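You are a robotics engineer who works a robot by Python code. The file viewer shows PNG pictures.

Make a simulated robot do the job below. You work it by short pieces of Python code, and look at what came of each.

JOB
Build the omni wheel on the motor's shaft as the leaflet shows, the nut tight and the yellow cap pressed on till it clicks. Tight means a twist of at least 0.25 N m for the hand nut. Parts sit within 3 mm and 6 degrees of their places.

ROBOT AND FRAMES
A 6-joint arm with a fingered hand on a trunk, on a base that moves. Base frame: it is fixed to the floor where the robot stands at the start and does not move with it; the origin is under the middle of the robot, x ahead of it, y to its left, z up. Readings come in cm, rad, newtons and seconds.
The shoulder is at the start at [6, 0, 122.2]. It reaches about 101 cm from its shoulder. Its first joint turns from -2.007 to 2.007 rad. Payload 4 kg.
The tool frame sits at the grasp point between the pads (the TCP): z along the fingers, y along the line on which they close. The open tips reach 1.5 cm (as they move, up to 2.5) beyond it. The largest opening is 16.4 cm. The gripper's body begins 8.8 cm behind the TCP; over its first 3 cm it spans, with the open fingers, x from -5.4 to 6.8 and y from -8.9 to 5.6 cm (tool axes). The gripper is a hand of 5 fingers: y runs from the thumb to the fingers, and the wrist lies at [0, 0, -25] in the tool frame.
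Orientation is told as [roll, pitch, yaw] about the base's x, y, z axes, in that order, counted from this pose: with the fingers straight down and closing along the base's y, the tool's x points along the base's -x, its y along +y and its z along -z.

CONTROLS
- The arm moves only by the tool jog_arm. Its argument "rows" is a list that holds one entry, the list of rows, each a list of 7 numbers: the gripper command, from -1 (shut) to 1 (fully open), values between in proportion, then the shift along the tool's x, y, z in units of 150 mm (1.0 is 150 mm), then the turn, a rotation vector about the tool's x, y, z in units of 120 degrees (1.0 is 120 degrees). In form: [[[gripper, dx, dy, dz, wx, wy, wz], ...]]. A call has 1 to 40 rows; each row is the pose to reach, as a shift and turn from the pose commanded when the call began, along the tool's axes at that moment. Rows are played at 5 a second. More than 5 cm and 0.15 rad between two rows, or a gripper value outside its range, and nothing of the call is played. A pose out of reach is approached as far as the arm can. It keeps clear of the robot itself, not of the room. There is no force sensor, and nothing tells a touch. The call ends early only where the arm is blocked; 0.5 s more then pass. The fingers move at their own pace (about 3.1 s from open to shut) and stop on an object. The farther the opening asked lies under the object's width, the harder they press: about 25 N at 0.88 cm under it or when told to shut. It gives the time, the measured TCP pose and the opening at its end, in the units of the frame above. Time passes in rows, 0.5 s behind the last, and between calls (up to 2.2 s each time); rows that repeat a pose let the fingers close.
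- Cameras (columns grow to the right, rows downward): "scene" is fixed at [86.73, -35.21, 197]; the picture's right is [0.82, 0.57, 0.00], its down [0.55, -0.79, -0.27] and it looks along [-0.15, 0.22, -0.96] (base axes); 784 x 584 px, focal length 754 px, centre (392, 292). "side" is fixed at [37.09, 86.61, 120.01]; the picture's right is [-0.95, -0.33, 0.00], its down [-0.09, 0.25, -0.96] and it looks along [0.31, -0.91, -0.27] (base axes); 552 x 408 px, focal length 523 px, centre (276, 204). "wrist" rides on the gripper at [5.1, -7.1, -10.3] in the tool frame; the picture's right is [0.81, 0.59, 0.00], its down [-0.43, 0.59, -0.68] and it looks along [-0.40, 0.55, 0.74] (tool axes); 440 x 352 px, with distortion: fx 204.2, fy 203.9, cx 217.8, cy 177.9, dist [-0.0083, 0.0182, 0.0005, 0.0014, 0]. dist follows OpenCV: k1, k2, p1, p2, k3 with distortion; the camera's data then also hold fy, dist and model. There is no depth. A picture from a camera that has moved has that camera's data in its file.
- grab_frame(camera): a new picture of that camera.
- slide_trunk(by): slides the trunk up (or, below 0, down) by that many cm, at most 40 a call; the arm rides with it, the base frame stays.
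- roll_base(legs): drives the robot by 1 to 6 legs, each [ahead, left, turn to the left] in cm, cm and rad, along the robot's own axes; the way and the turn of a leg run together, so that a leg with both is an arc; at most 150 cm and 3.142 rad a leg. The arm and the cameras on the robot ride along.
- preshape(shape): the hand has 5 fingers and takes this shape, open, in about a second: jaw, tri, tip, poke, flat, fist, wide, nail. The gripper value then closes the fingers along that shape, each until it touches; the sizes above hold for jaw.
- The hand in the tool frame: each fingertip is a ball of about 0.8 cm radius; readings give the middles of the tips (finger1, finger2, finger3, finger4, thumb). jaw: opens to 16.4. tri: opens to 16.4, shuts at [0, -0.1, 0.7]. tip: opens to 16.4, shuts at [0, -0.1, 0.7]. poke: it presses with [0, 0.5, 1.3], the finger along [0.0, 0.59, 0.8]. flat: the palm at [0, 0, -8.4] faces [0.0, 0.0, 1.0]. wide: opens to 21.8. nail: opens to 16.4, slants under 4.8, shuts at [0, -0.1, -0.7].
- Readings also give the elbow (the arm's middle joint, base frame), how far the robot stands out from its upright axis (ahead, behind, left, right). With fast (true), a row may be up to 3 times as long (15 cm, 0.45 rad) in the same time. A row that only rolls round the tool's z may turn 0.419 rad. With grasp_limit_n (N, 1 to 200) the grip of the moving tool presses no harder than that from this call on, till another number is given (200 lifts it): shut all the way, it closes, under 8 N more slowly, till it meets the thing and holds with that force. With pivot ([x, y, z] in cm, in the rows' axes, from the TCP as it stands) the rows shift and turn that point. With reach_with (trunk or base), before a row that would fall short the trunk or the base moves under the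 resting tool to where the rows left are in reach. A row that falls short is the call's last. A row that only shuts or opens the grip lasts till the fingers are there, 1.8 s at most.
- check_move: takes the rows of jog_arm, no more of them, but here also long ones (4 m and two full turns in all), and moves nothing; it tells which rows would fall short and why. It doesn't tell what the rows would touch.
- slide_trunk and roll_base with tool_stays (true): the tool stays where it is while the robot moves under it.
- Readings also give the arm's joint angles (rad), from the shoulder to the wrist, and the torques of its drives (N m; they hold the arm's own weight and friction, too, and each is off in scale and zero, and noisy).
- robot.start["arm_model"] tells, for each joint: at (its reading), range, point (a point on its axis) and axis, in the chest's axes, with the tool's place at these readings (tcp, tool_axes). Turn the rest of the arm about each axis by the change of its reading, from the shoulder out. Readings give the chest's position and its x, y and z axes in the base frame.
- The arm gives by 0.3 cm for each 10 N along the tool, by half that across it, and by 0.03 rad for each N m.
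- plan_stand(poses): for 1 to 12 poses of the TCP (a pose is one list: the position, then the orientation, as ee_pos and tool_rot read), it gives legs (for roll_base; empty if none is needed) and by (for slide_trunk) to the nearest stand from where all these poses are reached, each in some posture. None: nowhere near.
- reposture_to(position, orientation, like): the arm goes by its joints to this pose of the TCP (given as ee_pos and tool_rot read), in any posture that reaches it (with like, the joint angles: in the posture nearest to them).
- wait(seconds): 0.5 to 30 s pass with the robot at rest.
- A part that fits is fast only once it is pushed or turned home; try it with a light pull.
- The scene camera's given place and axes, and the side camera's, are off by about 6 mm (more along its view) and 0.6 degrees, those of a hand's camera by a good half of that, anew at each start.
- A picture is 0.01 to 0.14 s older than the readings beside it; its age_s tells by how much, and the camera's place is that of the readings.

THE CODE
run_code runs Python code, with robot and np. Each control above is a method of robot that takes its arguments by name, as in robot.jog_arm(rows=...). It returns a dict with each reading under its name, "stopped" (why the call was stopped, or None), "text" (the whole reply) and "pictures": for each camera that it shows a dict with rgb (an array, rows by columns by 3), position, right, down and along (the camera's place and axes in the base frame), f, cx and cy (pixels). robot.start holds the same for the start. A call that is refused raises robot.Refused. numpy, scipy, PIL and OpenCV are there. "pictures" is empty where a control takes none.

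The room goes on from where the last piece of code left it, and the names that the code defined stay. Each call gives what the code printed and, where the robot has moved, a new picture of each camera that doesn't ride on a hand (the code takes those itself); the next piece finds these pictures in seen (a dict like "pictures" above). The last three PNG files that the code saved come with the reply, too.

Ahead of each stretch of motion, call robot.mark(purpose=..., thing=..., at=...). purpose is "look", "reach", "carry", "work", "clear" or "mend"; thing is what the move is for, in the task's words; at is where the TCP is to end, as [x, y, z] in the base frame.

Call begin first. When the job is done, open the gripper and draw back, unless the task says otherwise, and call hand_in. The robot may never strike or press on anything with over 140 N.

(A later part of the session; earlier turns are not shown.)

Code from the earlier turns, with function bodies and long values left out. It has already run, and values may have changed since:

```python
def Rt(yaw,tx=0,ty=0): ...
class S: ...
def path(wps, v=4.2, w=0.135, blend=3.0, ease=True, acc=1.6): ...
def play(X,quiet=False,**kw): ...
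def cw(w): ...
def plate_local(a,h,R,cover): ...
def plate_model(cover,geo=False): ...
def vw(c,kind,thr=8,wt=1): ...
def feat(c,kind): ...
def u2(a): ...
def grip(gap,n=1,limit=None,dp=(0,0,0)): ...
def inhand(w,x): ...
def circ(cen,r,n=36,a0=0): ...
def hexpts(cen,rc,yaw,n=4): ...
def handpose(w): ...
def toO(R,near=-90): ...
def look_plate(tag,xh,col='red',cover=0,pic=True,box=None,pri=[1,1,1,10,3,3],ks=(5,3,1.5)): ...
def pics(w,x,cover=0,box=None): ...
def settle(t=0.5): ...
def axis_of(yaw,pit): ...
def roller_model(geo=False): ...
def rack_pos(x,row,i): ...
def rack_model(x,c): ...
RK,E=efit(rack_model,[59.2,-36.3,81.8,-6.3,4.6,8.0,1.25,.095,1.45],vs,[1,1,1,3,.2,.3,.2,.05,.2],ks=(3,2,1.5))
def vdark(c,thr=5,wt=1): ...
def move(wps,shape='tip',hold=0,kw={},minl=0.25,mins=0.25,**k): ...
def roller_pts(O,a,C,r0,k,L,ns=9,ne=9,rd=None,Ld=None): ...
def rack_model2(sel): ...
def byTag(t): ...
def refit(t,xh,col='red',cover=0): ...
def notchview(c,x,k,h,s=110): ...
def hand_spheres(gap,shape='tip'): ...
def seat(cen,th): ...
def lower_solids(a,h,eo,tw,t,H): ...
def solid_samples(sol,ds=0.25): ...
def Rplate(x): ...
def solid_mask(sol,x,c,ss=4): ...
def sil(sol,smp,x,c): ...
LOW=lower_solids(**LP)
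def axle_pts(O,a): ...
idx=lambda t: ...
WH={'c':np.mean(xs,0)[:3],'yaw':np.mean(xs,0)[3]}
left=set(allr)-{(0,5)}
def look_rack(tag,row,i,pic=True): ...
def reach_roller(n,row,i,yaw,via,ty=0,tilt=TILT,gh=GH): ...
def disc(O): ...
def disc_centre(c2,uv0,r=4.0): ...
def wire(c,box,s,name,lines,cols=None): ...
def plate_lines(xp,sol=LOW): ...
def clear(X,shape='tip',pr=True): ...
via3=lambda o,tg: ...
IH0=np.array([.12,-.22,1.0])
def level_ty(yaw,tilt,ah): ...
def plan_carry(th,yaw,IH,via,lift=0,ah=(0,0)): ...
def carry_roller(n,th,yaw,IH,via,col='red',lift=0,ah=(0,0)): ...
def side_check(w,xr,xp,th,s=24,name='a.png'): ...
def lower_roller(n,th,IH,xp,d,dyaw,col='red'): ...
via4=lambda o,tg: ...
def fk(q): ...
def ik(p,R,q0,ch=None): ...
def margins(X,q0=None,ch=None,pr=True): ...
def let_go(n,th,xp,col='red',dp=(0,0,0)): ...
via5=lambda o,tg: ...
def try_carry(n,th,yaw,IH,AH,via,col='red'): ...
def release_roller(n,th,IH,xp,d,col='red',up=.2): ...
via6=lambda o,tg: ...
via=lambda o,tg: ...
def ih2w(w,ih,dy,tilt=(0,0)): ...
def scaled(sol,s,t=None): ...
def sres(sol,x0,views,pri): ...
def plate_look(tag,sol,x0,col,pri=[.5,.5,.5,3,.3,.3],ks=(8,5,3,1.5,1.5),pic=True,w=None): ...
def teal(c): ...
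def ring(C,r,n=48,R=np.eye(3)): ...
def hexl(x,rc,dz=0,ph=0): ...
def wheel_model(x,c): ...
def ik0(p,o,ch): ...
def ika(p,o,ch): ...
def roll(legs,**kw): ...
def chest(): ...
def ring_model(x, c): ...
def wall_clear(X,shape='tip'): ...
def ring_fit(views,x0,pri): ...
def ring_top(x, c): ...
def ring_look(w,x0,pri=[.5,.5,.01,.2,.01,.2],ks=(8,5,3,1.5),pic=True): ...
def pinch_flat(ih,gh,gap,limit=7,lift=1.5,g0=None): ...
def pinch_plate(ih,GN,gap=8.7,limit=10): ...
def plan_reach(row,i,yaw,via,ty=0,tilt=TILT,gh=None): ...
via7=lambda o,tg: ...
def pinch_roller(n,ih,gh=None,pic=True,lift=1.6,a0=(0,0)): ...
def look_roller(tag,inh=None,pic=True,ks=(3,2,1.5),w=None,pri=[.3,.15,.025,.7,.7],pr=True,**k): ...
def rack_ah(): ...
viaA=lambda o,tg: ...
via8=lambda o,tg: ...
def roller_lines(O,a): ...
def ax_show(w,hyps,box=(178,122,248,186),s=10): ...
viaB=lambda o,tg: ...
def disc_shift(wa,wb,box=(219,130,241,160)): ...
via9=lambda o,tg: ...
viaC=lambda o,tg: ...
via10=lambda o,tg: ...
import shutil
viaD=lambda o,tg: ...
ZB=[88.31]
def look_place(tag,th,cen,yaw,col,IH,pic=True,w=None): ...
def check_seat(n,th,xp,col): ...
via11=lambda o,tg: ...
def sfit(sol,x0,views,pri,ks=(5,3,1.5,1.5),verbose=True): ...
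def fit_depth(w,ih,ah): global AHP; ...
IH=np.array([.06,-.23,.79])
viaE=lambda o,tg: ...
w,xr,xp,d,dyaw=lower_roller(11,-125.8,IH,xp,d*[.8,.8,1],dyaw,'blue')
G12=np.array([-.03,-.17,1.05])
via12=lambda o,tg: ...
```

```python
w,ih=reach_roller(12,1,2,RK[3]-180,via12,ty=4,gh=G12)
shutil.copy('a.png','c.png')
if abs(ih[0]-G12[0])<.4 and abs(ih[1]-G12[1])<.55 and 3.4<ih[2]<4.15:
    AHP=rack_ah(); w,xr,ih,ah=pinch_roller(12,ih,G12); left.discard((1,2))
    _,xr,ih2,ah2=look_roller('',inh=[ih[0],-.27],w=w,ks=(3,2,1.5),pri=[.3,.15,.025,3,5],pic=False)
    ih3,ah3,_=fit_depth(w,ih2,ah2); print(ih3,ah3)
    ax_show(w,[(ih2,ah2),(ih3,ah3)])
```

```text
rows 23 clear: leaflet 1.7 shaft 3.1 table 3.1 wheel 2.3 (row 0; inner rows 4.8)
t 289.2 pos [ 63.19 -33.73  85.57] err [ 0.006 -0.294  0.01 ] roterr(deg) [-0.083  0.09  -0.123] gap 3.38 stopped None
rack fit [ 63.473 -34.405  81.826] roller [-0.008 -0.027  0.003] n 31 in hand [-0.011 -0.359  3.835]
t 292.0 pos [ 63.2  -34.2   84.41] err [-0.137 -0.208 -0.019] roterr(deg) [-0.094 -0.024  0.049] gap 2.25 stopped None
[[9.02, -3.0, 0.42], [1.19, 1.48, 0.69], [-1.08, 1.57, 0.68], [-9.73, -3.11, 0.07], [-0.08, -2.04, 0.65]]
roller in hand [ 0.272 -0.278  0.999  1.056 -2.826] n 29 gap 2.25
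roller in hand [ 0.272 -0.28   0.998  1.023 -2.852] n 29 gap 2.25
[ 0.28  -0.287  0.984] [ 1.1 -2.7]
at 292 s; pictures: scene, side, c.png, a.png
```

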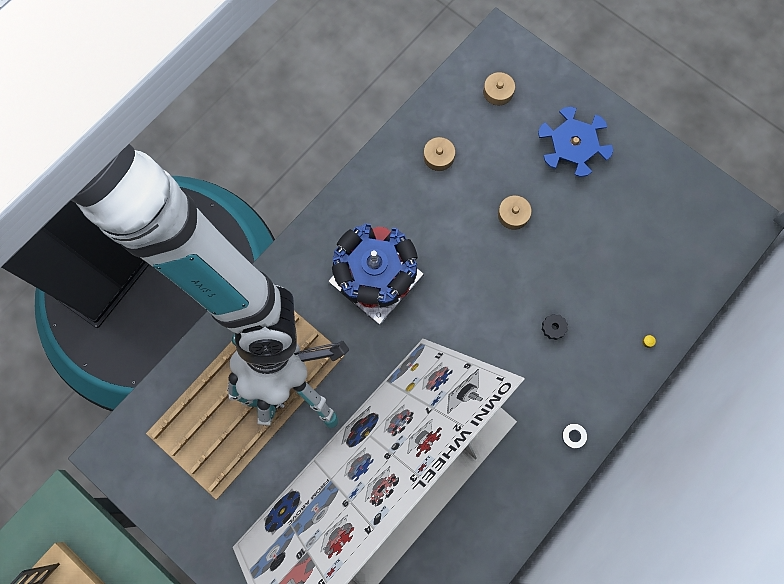

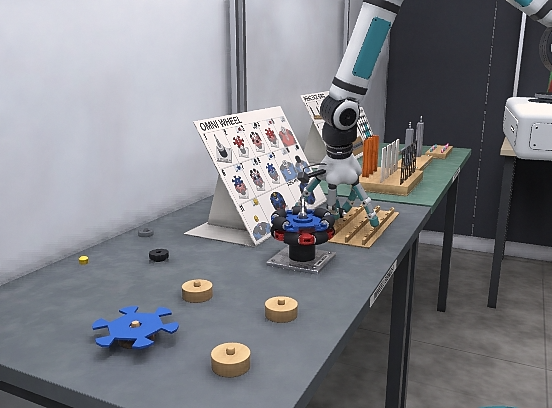

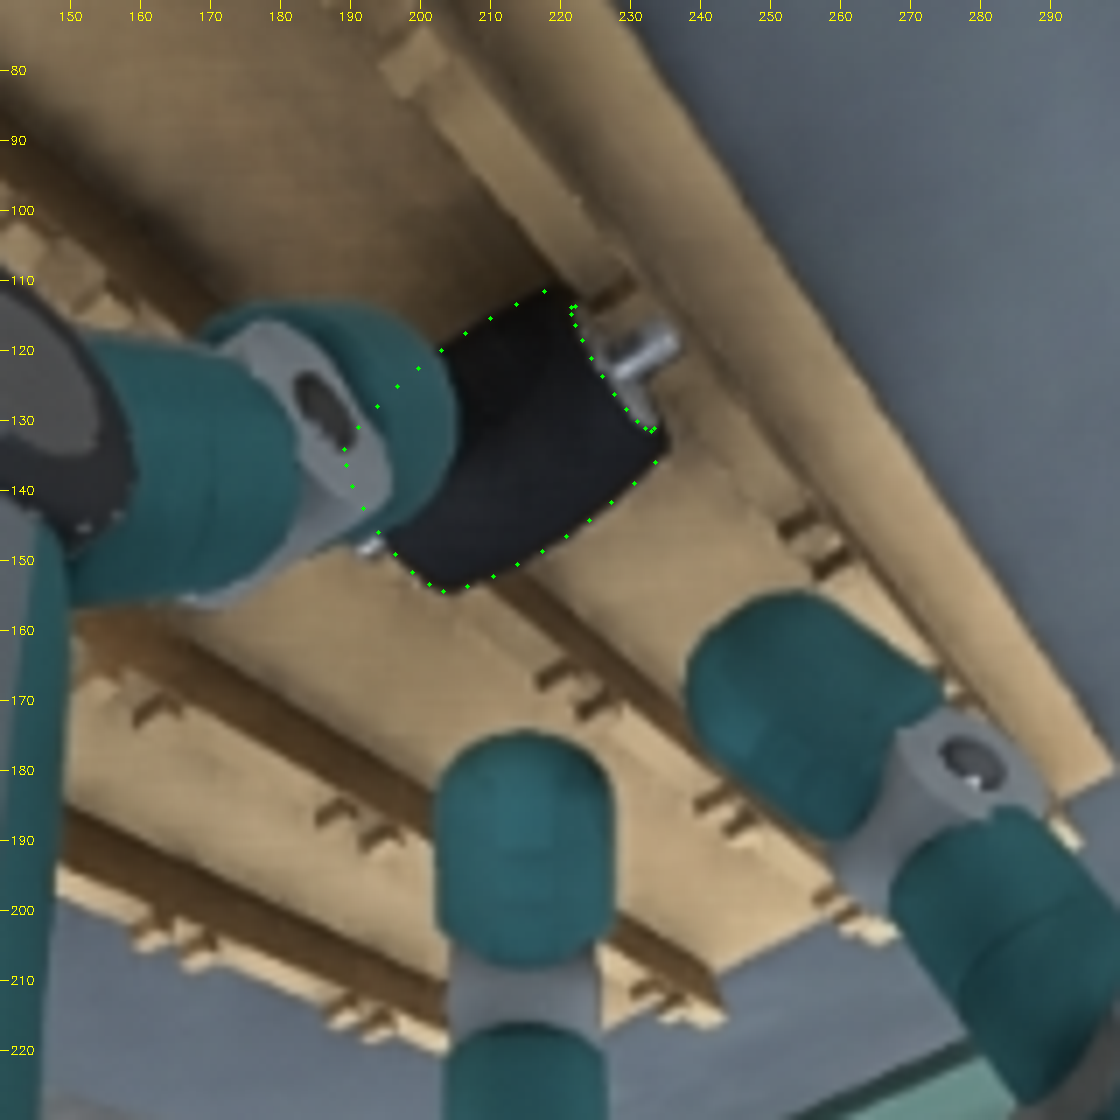

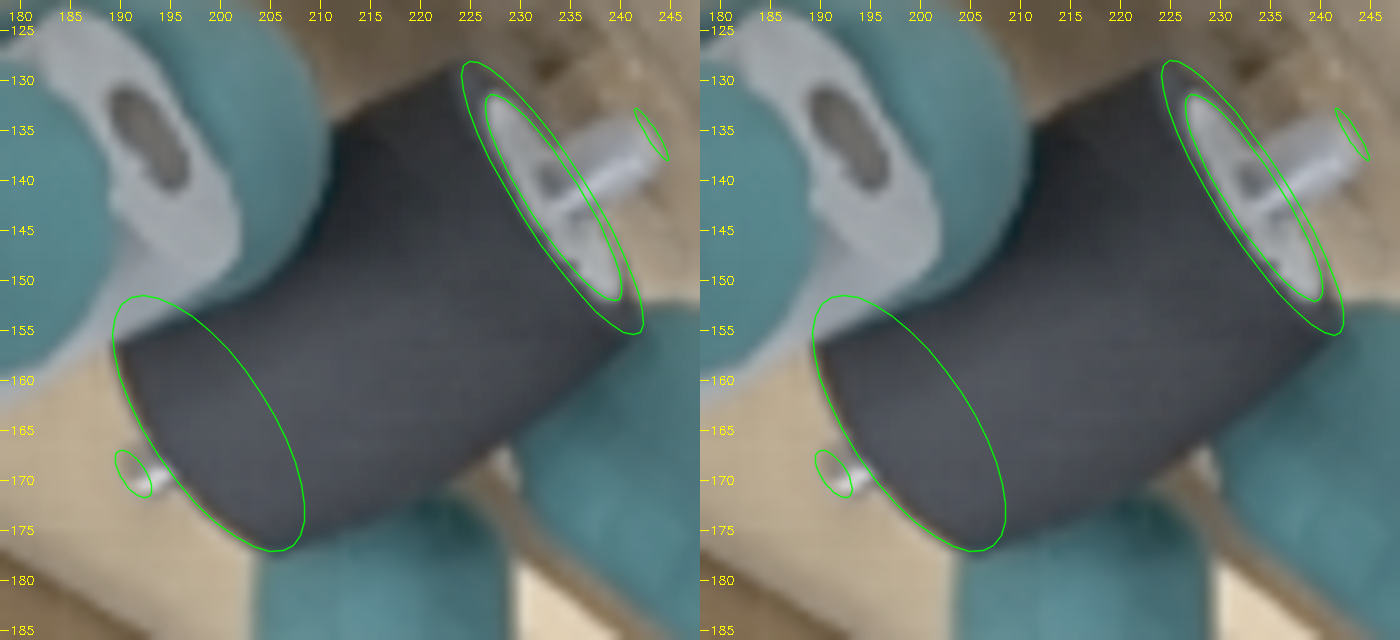

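```python
IH=ih2.copy(); AH=tuple(ah2); AHP=list(AH)
viaF=lambda o,tg:[(np.array([62.8,-31.5,93.]),(-184,-15,3)),(np.array([62,-18,97.6]),(-171,-15,3)),(tg+[-.3,-.3,7.7],o)]
wps,tg=plan_carry(114.8,-155.2,IH,viaF,0,AH); print(tg,wps[-1]); X=path(wps,v=3.8,acc=1.3,blend=2.2); cl=clear(X,'hold'); Q,m,e=margins(X); print(Q[:,5].min())
if min(cl[:2])>1.5 and m>.05 and e<.05:
    w,xr,xp,d,dyaw=carry_roller(12,114.8,-155.2,IH,viaF,'blue',ah=AH); print(disc_shift(byTag('r12c'),w,(223,126,246,156))); side_check(w,xr,xp,114.8,name='c.png')
```

```text
[62.519 -4.85  89.848] (array([62.519, -4.85 , 91.548]), array([-156.287,  -20.   ,    3.222]), np.float64(-0.8292682926829268), 1.5)
rows 15 clear: leaflet 1.6 shaft 2.2 table 2.5 wheel -0.8 (row 14; inner rows 4.6)
joint margins [1.3  0.76 9.   0.45 2.16 0.66 0.66] max step [0.08 0.08 0.   0.05 0.08 0.06 0.08] ik err 0.00 end [-0.65  0.69  0.    1.88 -0.58  0.68  2.28]
0.4222996708369769
rows 15 clear: leaflet 1.6 shaft 2.2 table 2.5 wheel -0.8 (row 14; inner rows 4.6)
t 295.4 pos [62.54 -5.07 91.62] err [ 0.021 -0.22   0.072] roterr(deg) [-0.35   0.017  0.011] gap 2.3 stopped None
roller in hand [ 0.275 -0.336  1.002  1.09  -2.866] n 22 gap 2.3
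sfit [65.25  -9.887 88.31  24.623 -0.278  0.036] bias 0.70 n [103] medres 0.252
to seat: radial 0.10 tang -0.24 z -1.70  dyaw -0.3 pitch 0.3
(np.float64(-1.0), np.float64(-1.0), 0.7040616273880005)
at 295 s; pictures: scene, side, a.png, b.png, c.png
```

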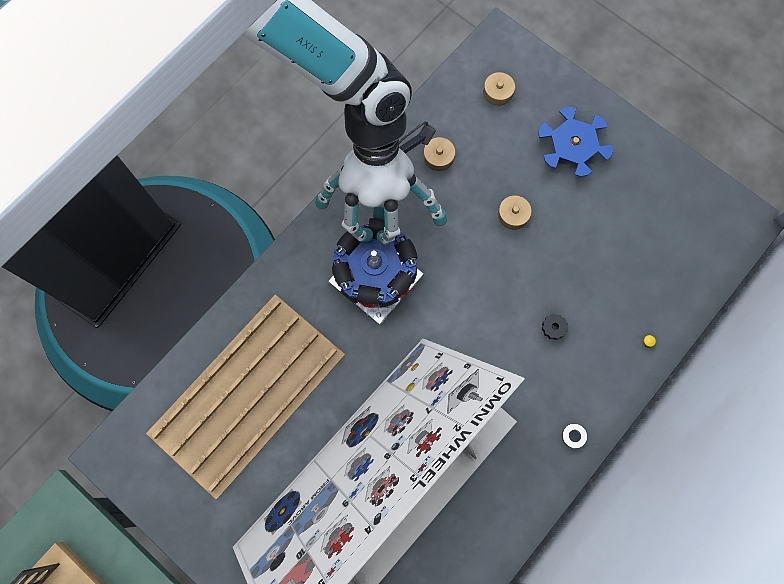

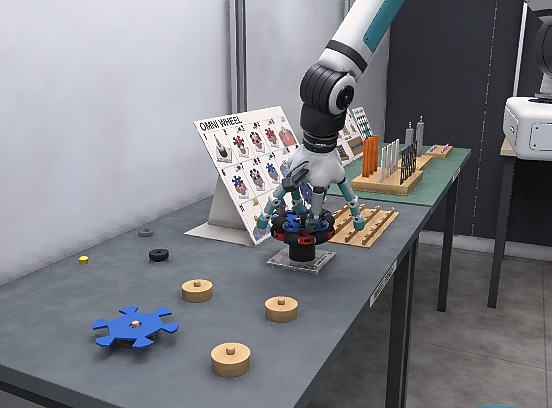

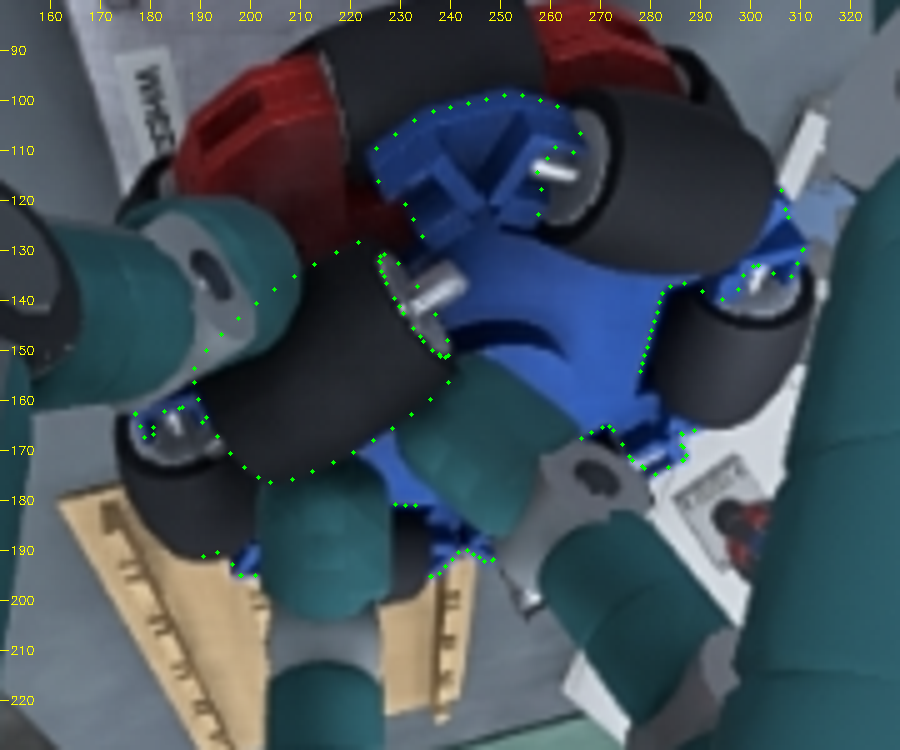

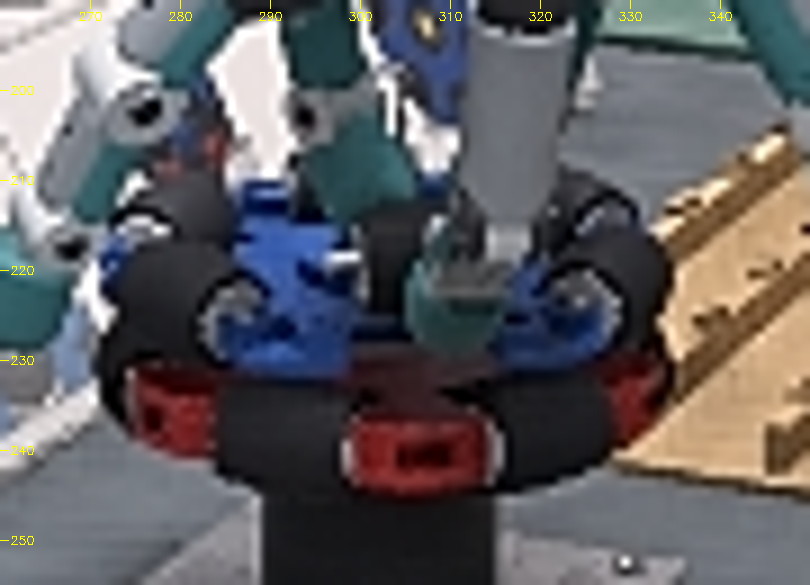

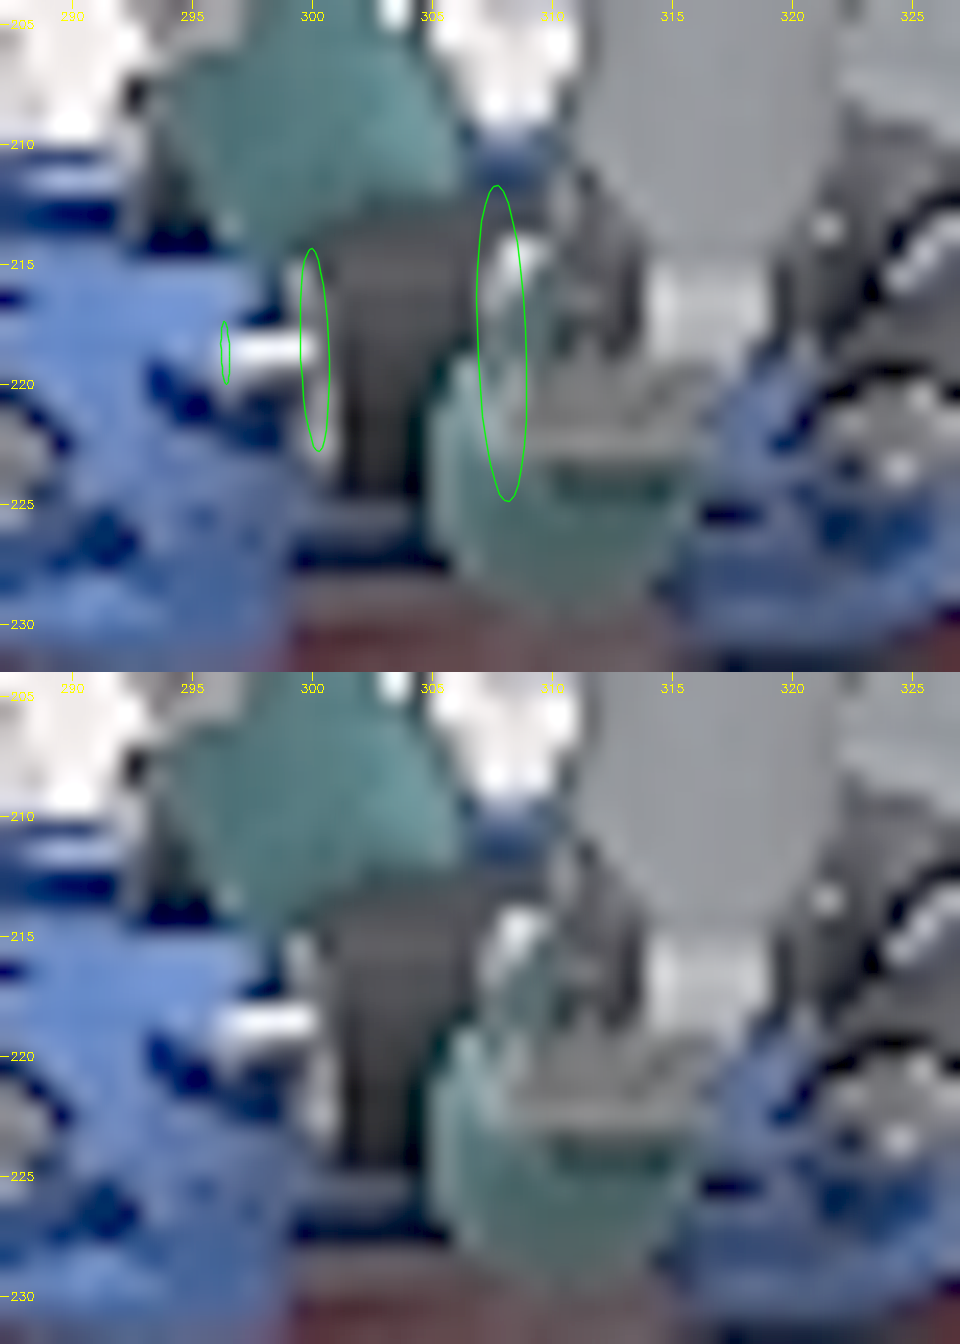

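```python
ZB[0]=88.39; IH=np.array([.275,-.335,1.0])
w,xr,xp,d,dyaw=look_place('r12e',114.8,xp[:3],xp[3],'blue',IH,w=w,pic=False)
w,xr,xp,d,dyaw=lower_roller(12,114.8,IH,xp,d*[.85,.85,1],dyaw,'blue'); side_check(w,xr,xp,114.8,name='c.png')
sfit(LOW,[*xp[:4],0,0],[vw(cw(w),'blue')],[.5,.5,.3,3,1,1],ks=(3,1.5,1.5));
```

```text
roller in hand [ 0.276 -0.337  1.002  1.091 -2.866] n 22 gap 2.3
sfit [65.223 -9.799 88.39  24.573 -0.188  0.066] bias 0.52 n [106] medres 0.253
to seat: radial 0.19 tang -0.26 z -1.62  dyaw -0.3 pitch 0.3
t 296.1 pos [62.54 -4.9  90.57] err [-0.109 -0.289 -0.109] roterr(deg) [-0.35   0.018  0.205] gap 2.31 stopped None
roller in hand [ 0.286 -0.35   1.002  1.069 -2.888] n 21 gap 2.31
sfit [65.124 -9.931 88.39  23.686 -7.144 -4.21 ] bias 0.53 n [97] medres 0.235
to seat: radial -0.04 tang -0.09 z -0.63  dyaw -1.2 pitch 0.3
sfit [65.093 -9.86  88.622 23.844 -0.438 -1.314] bias -0.15 n [55] medres 0.326
at 296 s; pictures: scene, side, a.png, b.png, c.png
```

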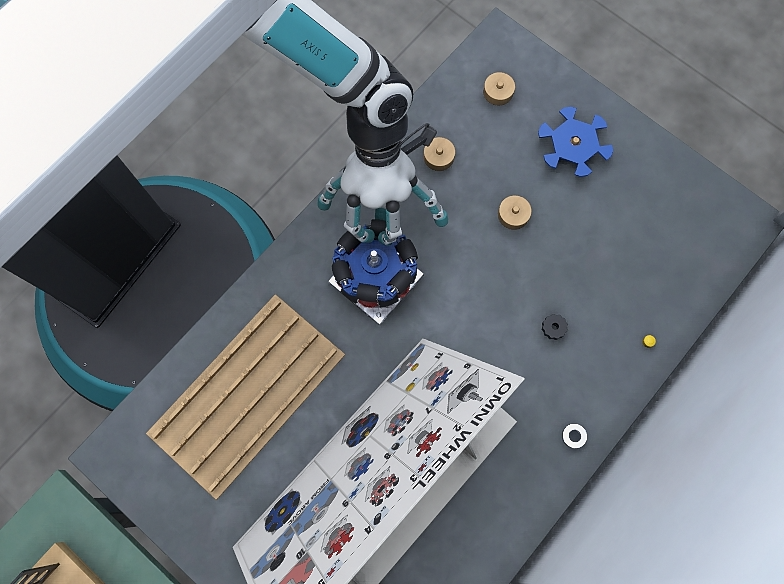

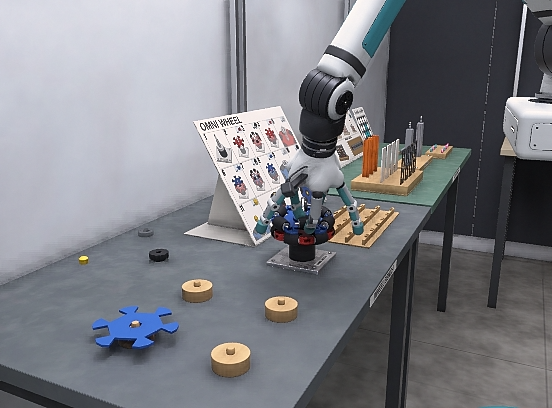

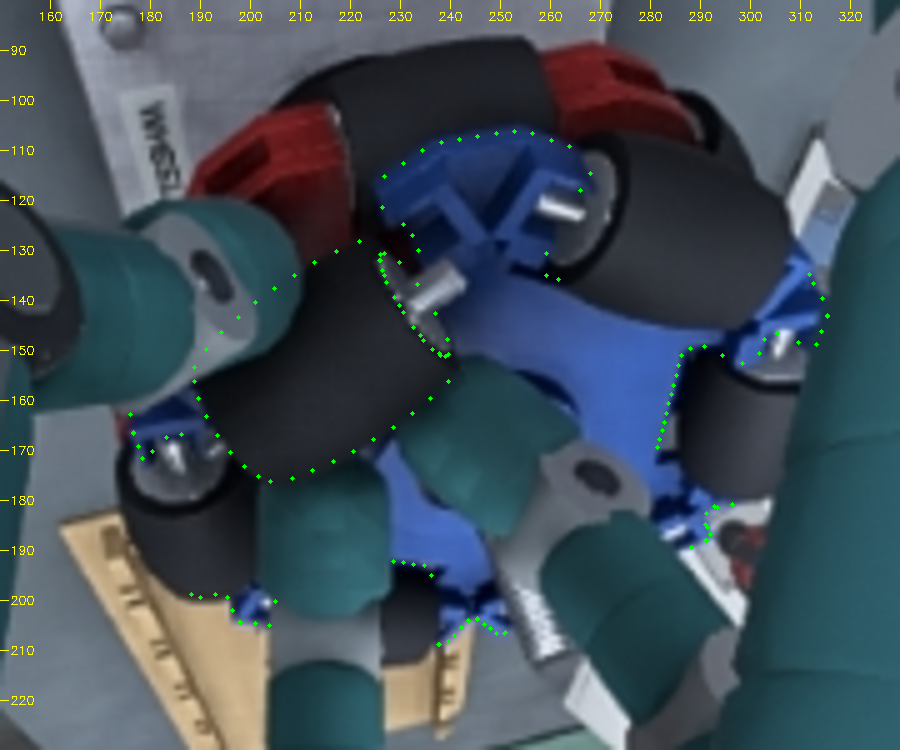

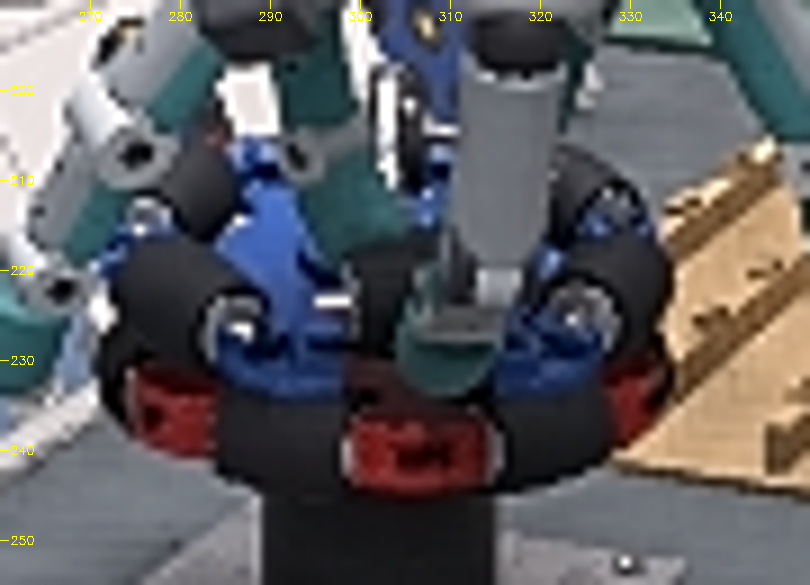

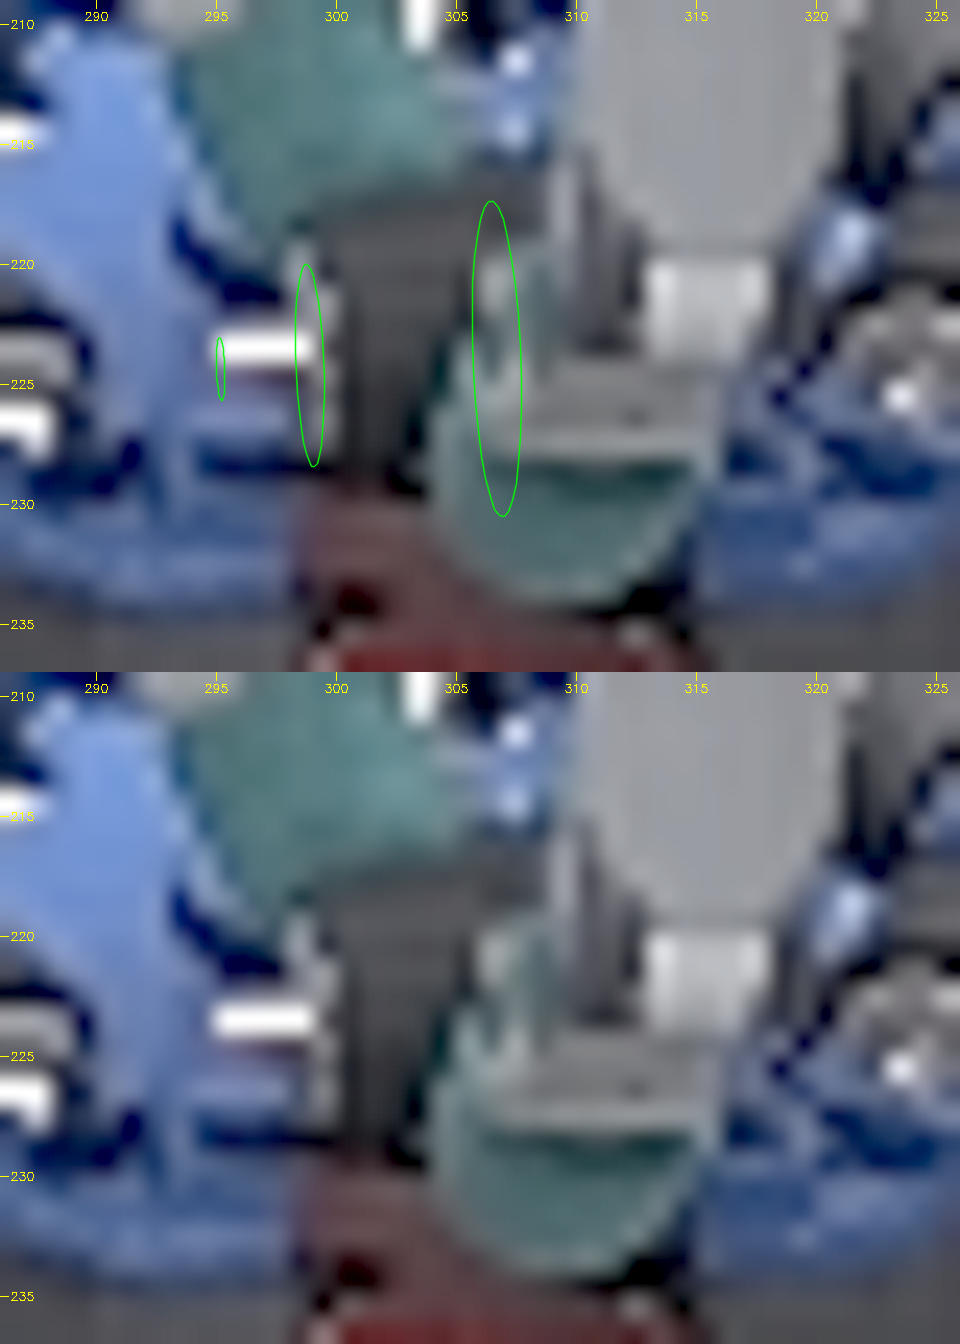

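```python
tgm=S.p+[0,0,.7]-.11*u2(204.8)
robot.mark(purpose='mend',thing='roller 12',at=list(map(float,tgm)))
play(np.array([np.r_[S.p+(tgm-S.p)*f,S.o,S.g] for f in(.25,.5,.75,1)]))
w,xr,xp,d,dyaw=look_place('r12h',114.8,[65.2,-9.8,0],24.5,'blue',IH); side_check(w,xr,xp,114.8,name='c.png')
```

```text
t 297.3 pos [62.79 -4.78 91.27] err [ 0.041 -0.215 -0.109] roterr(deg) [-0.35   0.018  0.205] gap 2.22 stopped None
roller in hand [ 0.271 -0.353  1.002  1.064 -2.856] n 22 gap 2.22
sfit [65.159 -9.805 88.39  22.653 -0.116  0.041] bias 0.41 n [99] medres 0.298
to seat: radial 0.04 tang -0.06 z -1.34  dyaw -2.2 pitch 0.2
at 297 s; pictures: scene, side, a.png, b.png, c.png
```

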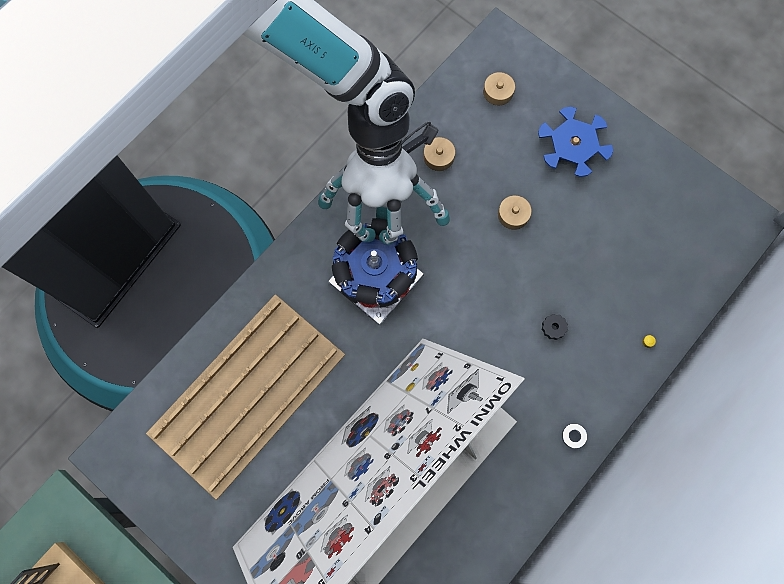

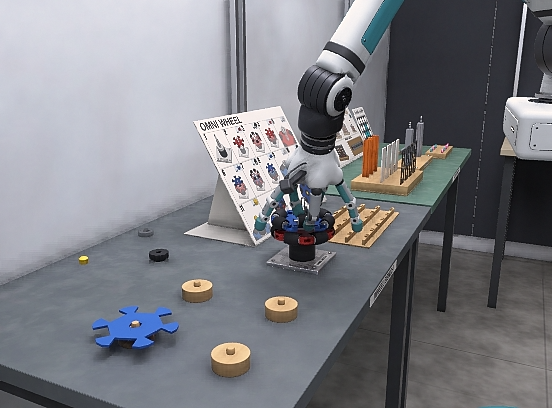

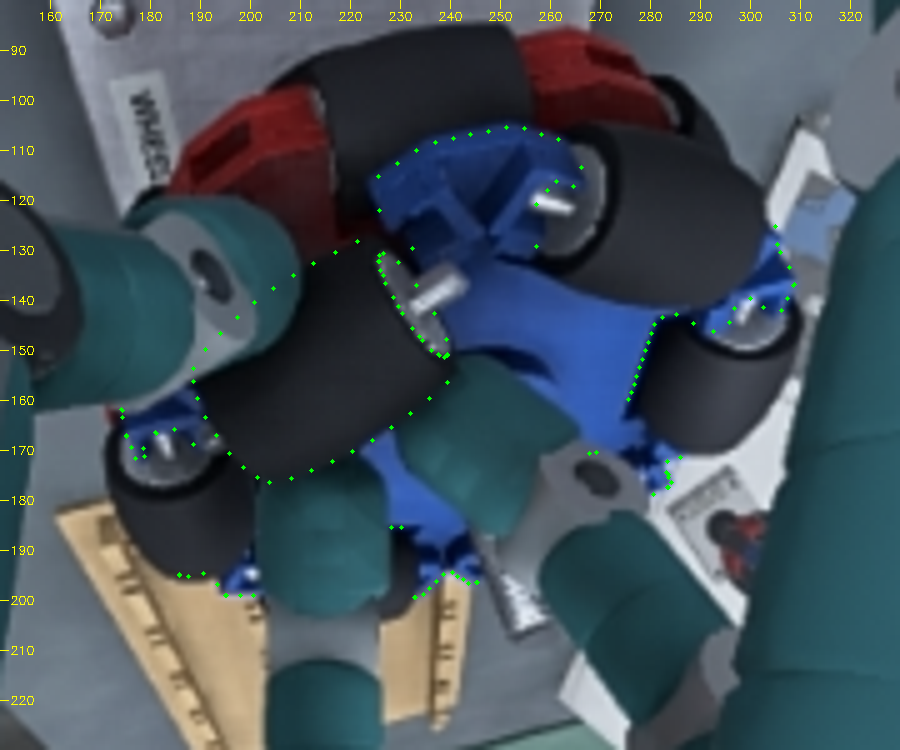

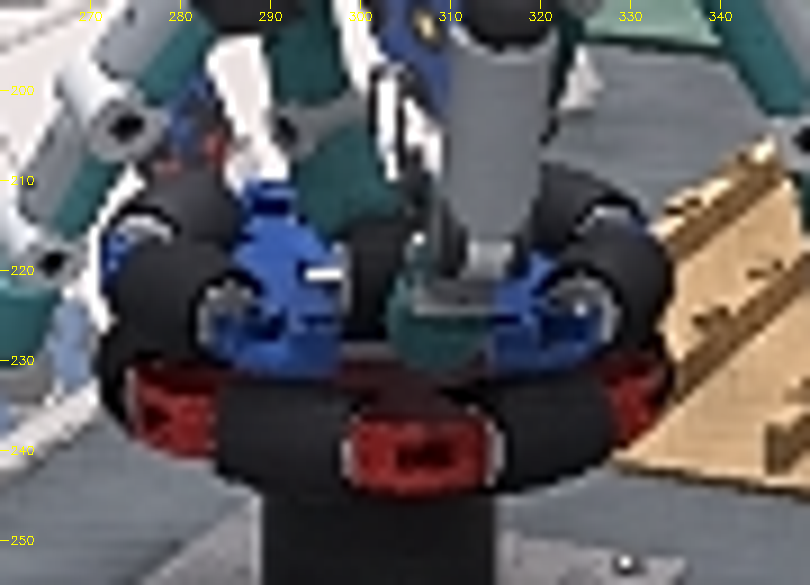

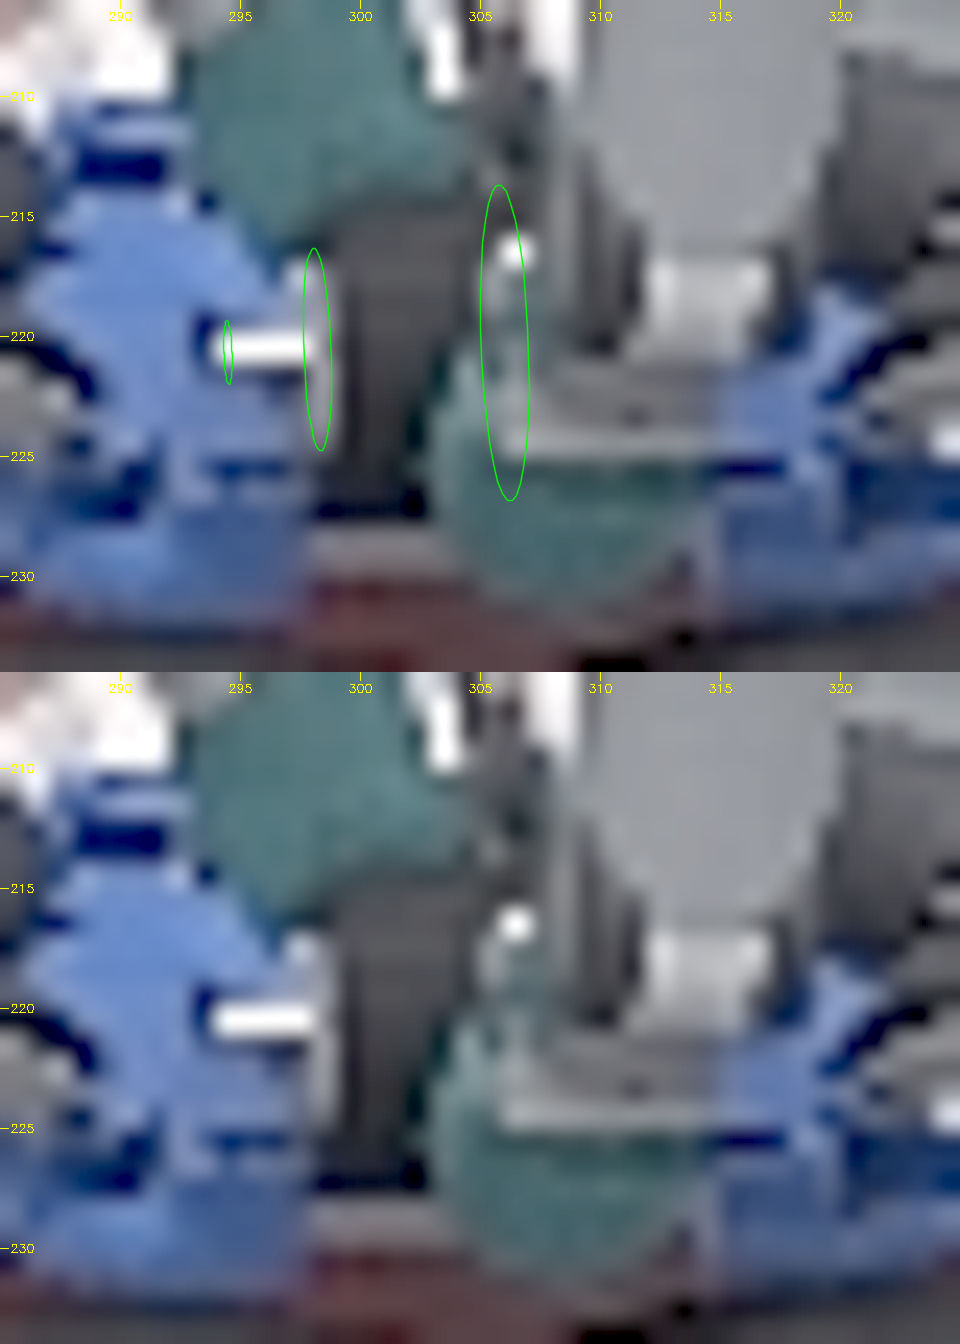

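```python
o=S.o+[-2.0,0,0]; piv=S.p+Rt(*S.o)@IH; tgm=piv-Rt(*o)@IH-.09*u2(202.7)+.03*u2(112.7)+[0,0,.1]
play(np.array([np.r_[S.p+[0,0,.1],S.o,S.g],np.r_[tgm,o,S.g]]))
w,xr,xp,d,dyaw=look_place('r12i',114.8,xp[:3],xp[3],'blue',IH); side_check(w,xr,xp,114.8,name='c.png')
```

```text
t 298.0 pos [62.75 -4.57 91.4 ] err [-0.067 -0.079 -0.079] roterr(deg) [-0.49   0.219  0.14 ] gap 2.22 stopped None
roller in hand [ 0.286 -0.355  1.002  1.073 -2.882] n 22 gap 2.22
sfit [65.097 -9.751 88.39  22.853 -0.56  -0.416] bias 0.02 n [98] medres 0.233
to seat: radial -0.02 tang 0.11 z -1.42  dyaw 0.0 pitch 0.4
at 298 s; pictures: scene, side, a.png, b.png, c.png
```

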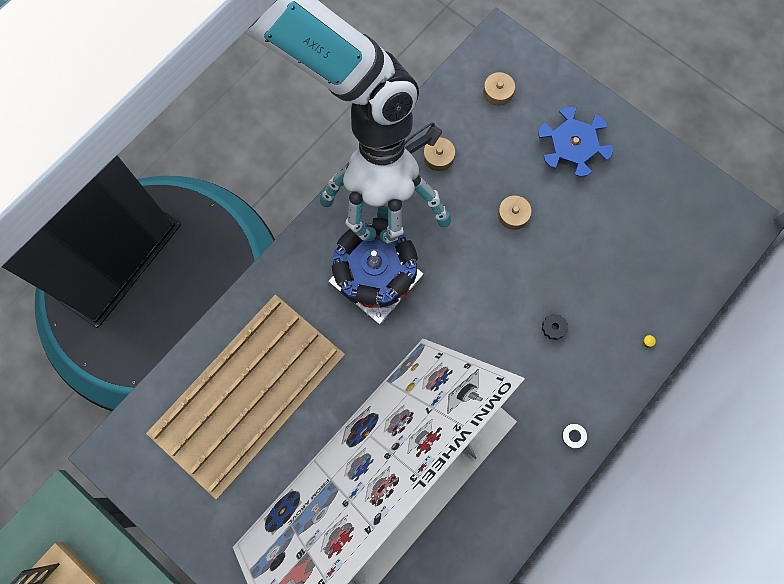

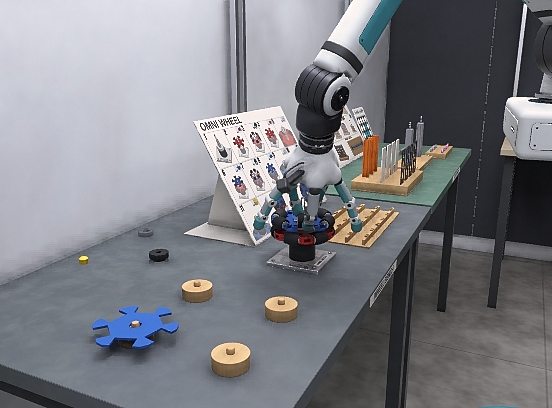

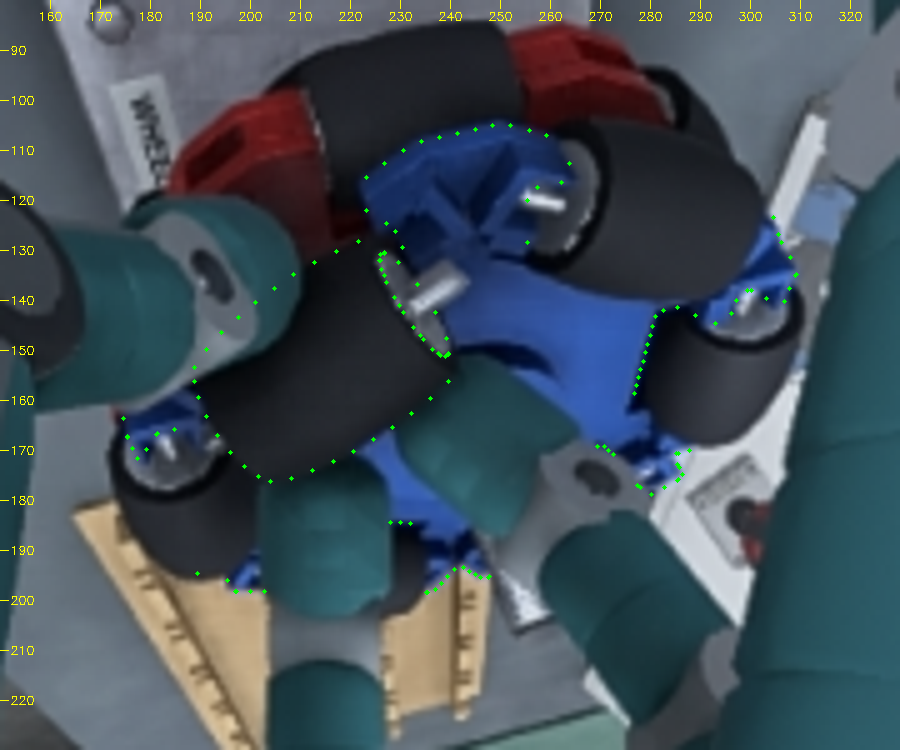

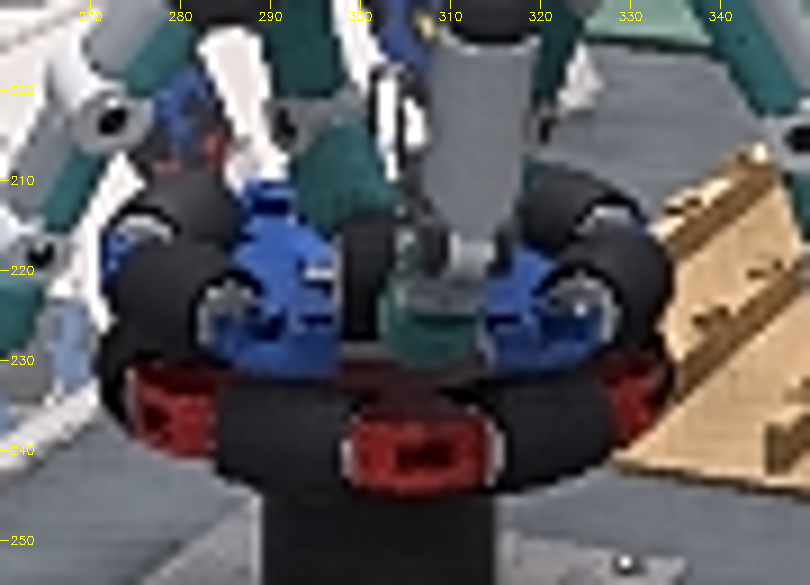

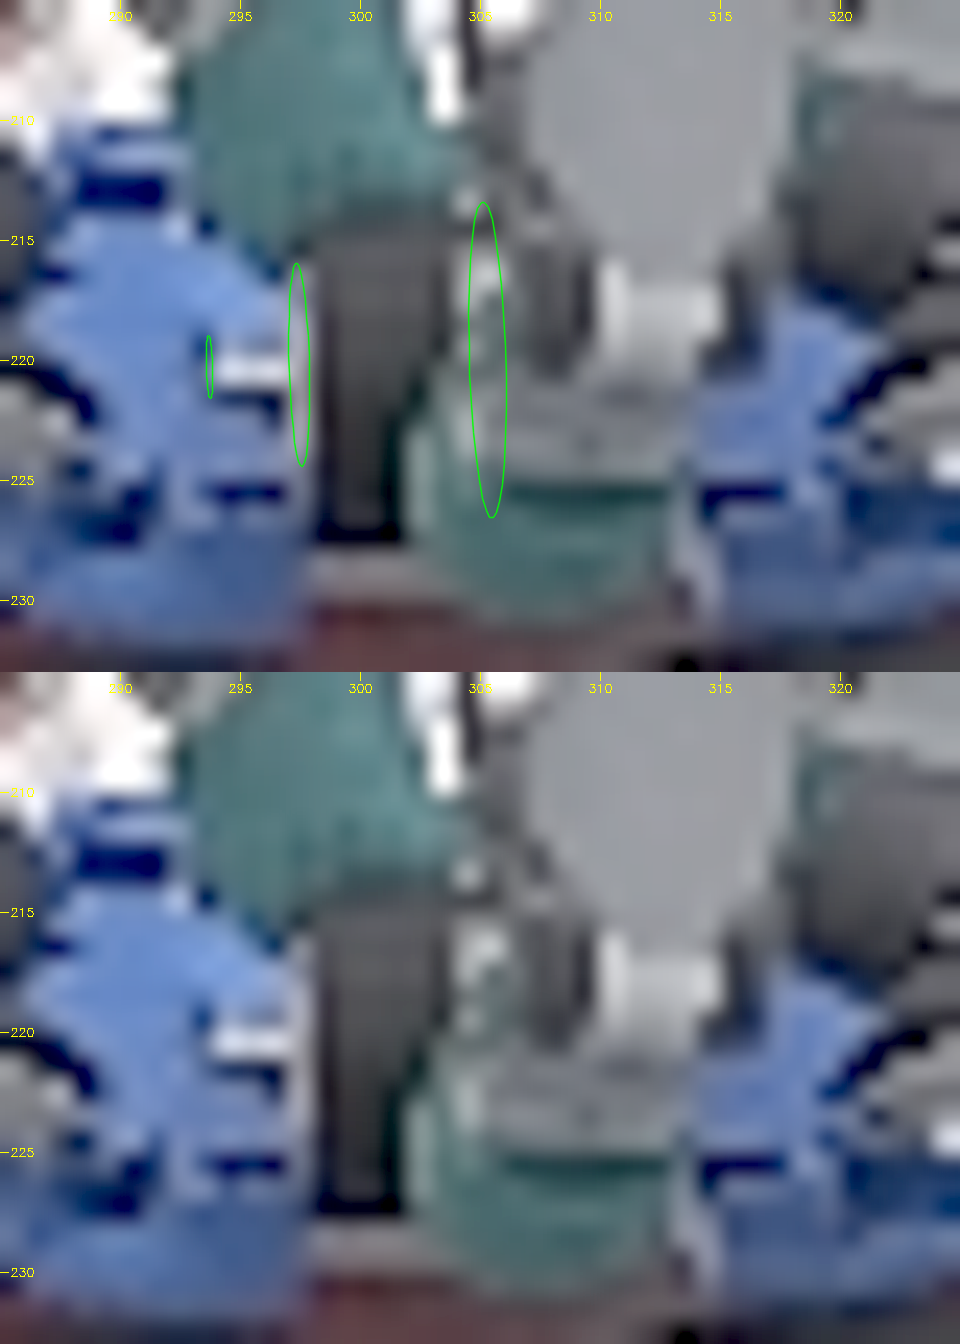

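```python
robot.mark(purpose='carry',thing='roller 12',at=list(map(float,S.p+[0,0,-1.2])))
dd=.05*u2(202.8)+.03*u2(112.8)
play(np.array([np.r_[S.p+dd+[0,0,z],S.o,S.g] for z in(-.1,-.35,-.6)]))
w,xr,xp,d,dyaw=look_place('r12j',114.8,xp[:3],xp[3],'blue',IH); side_check(w,xr,xp,114.8,name='c.png')
```

```text
t 298.9 pos [62.71 -4.7  90.7 ] err [-0.049 -0.217 -0.179] roterr(deg) [-0.49   0.219  0.14 ] gap 2.22 stopped None
roller in hand [ 0.287 -0.352  1.003  1.079 -2.878] n 20 gap 2.22
sfit [65.137 -9.816 88.39  22.999 -0.457 -0.082] bias -0.04 n [95] medres 0.216
to seat: radial -0.02 tang -0.00 z -0.75  dyaw 0.2 pitch 0.4
at 299 s; pictures: scene, side, a.png, b.png, c.png
```

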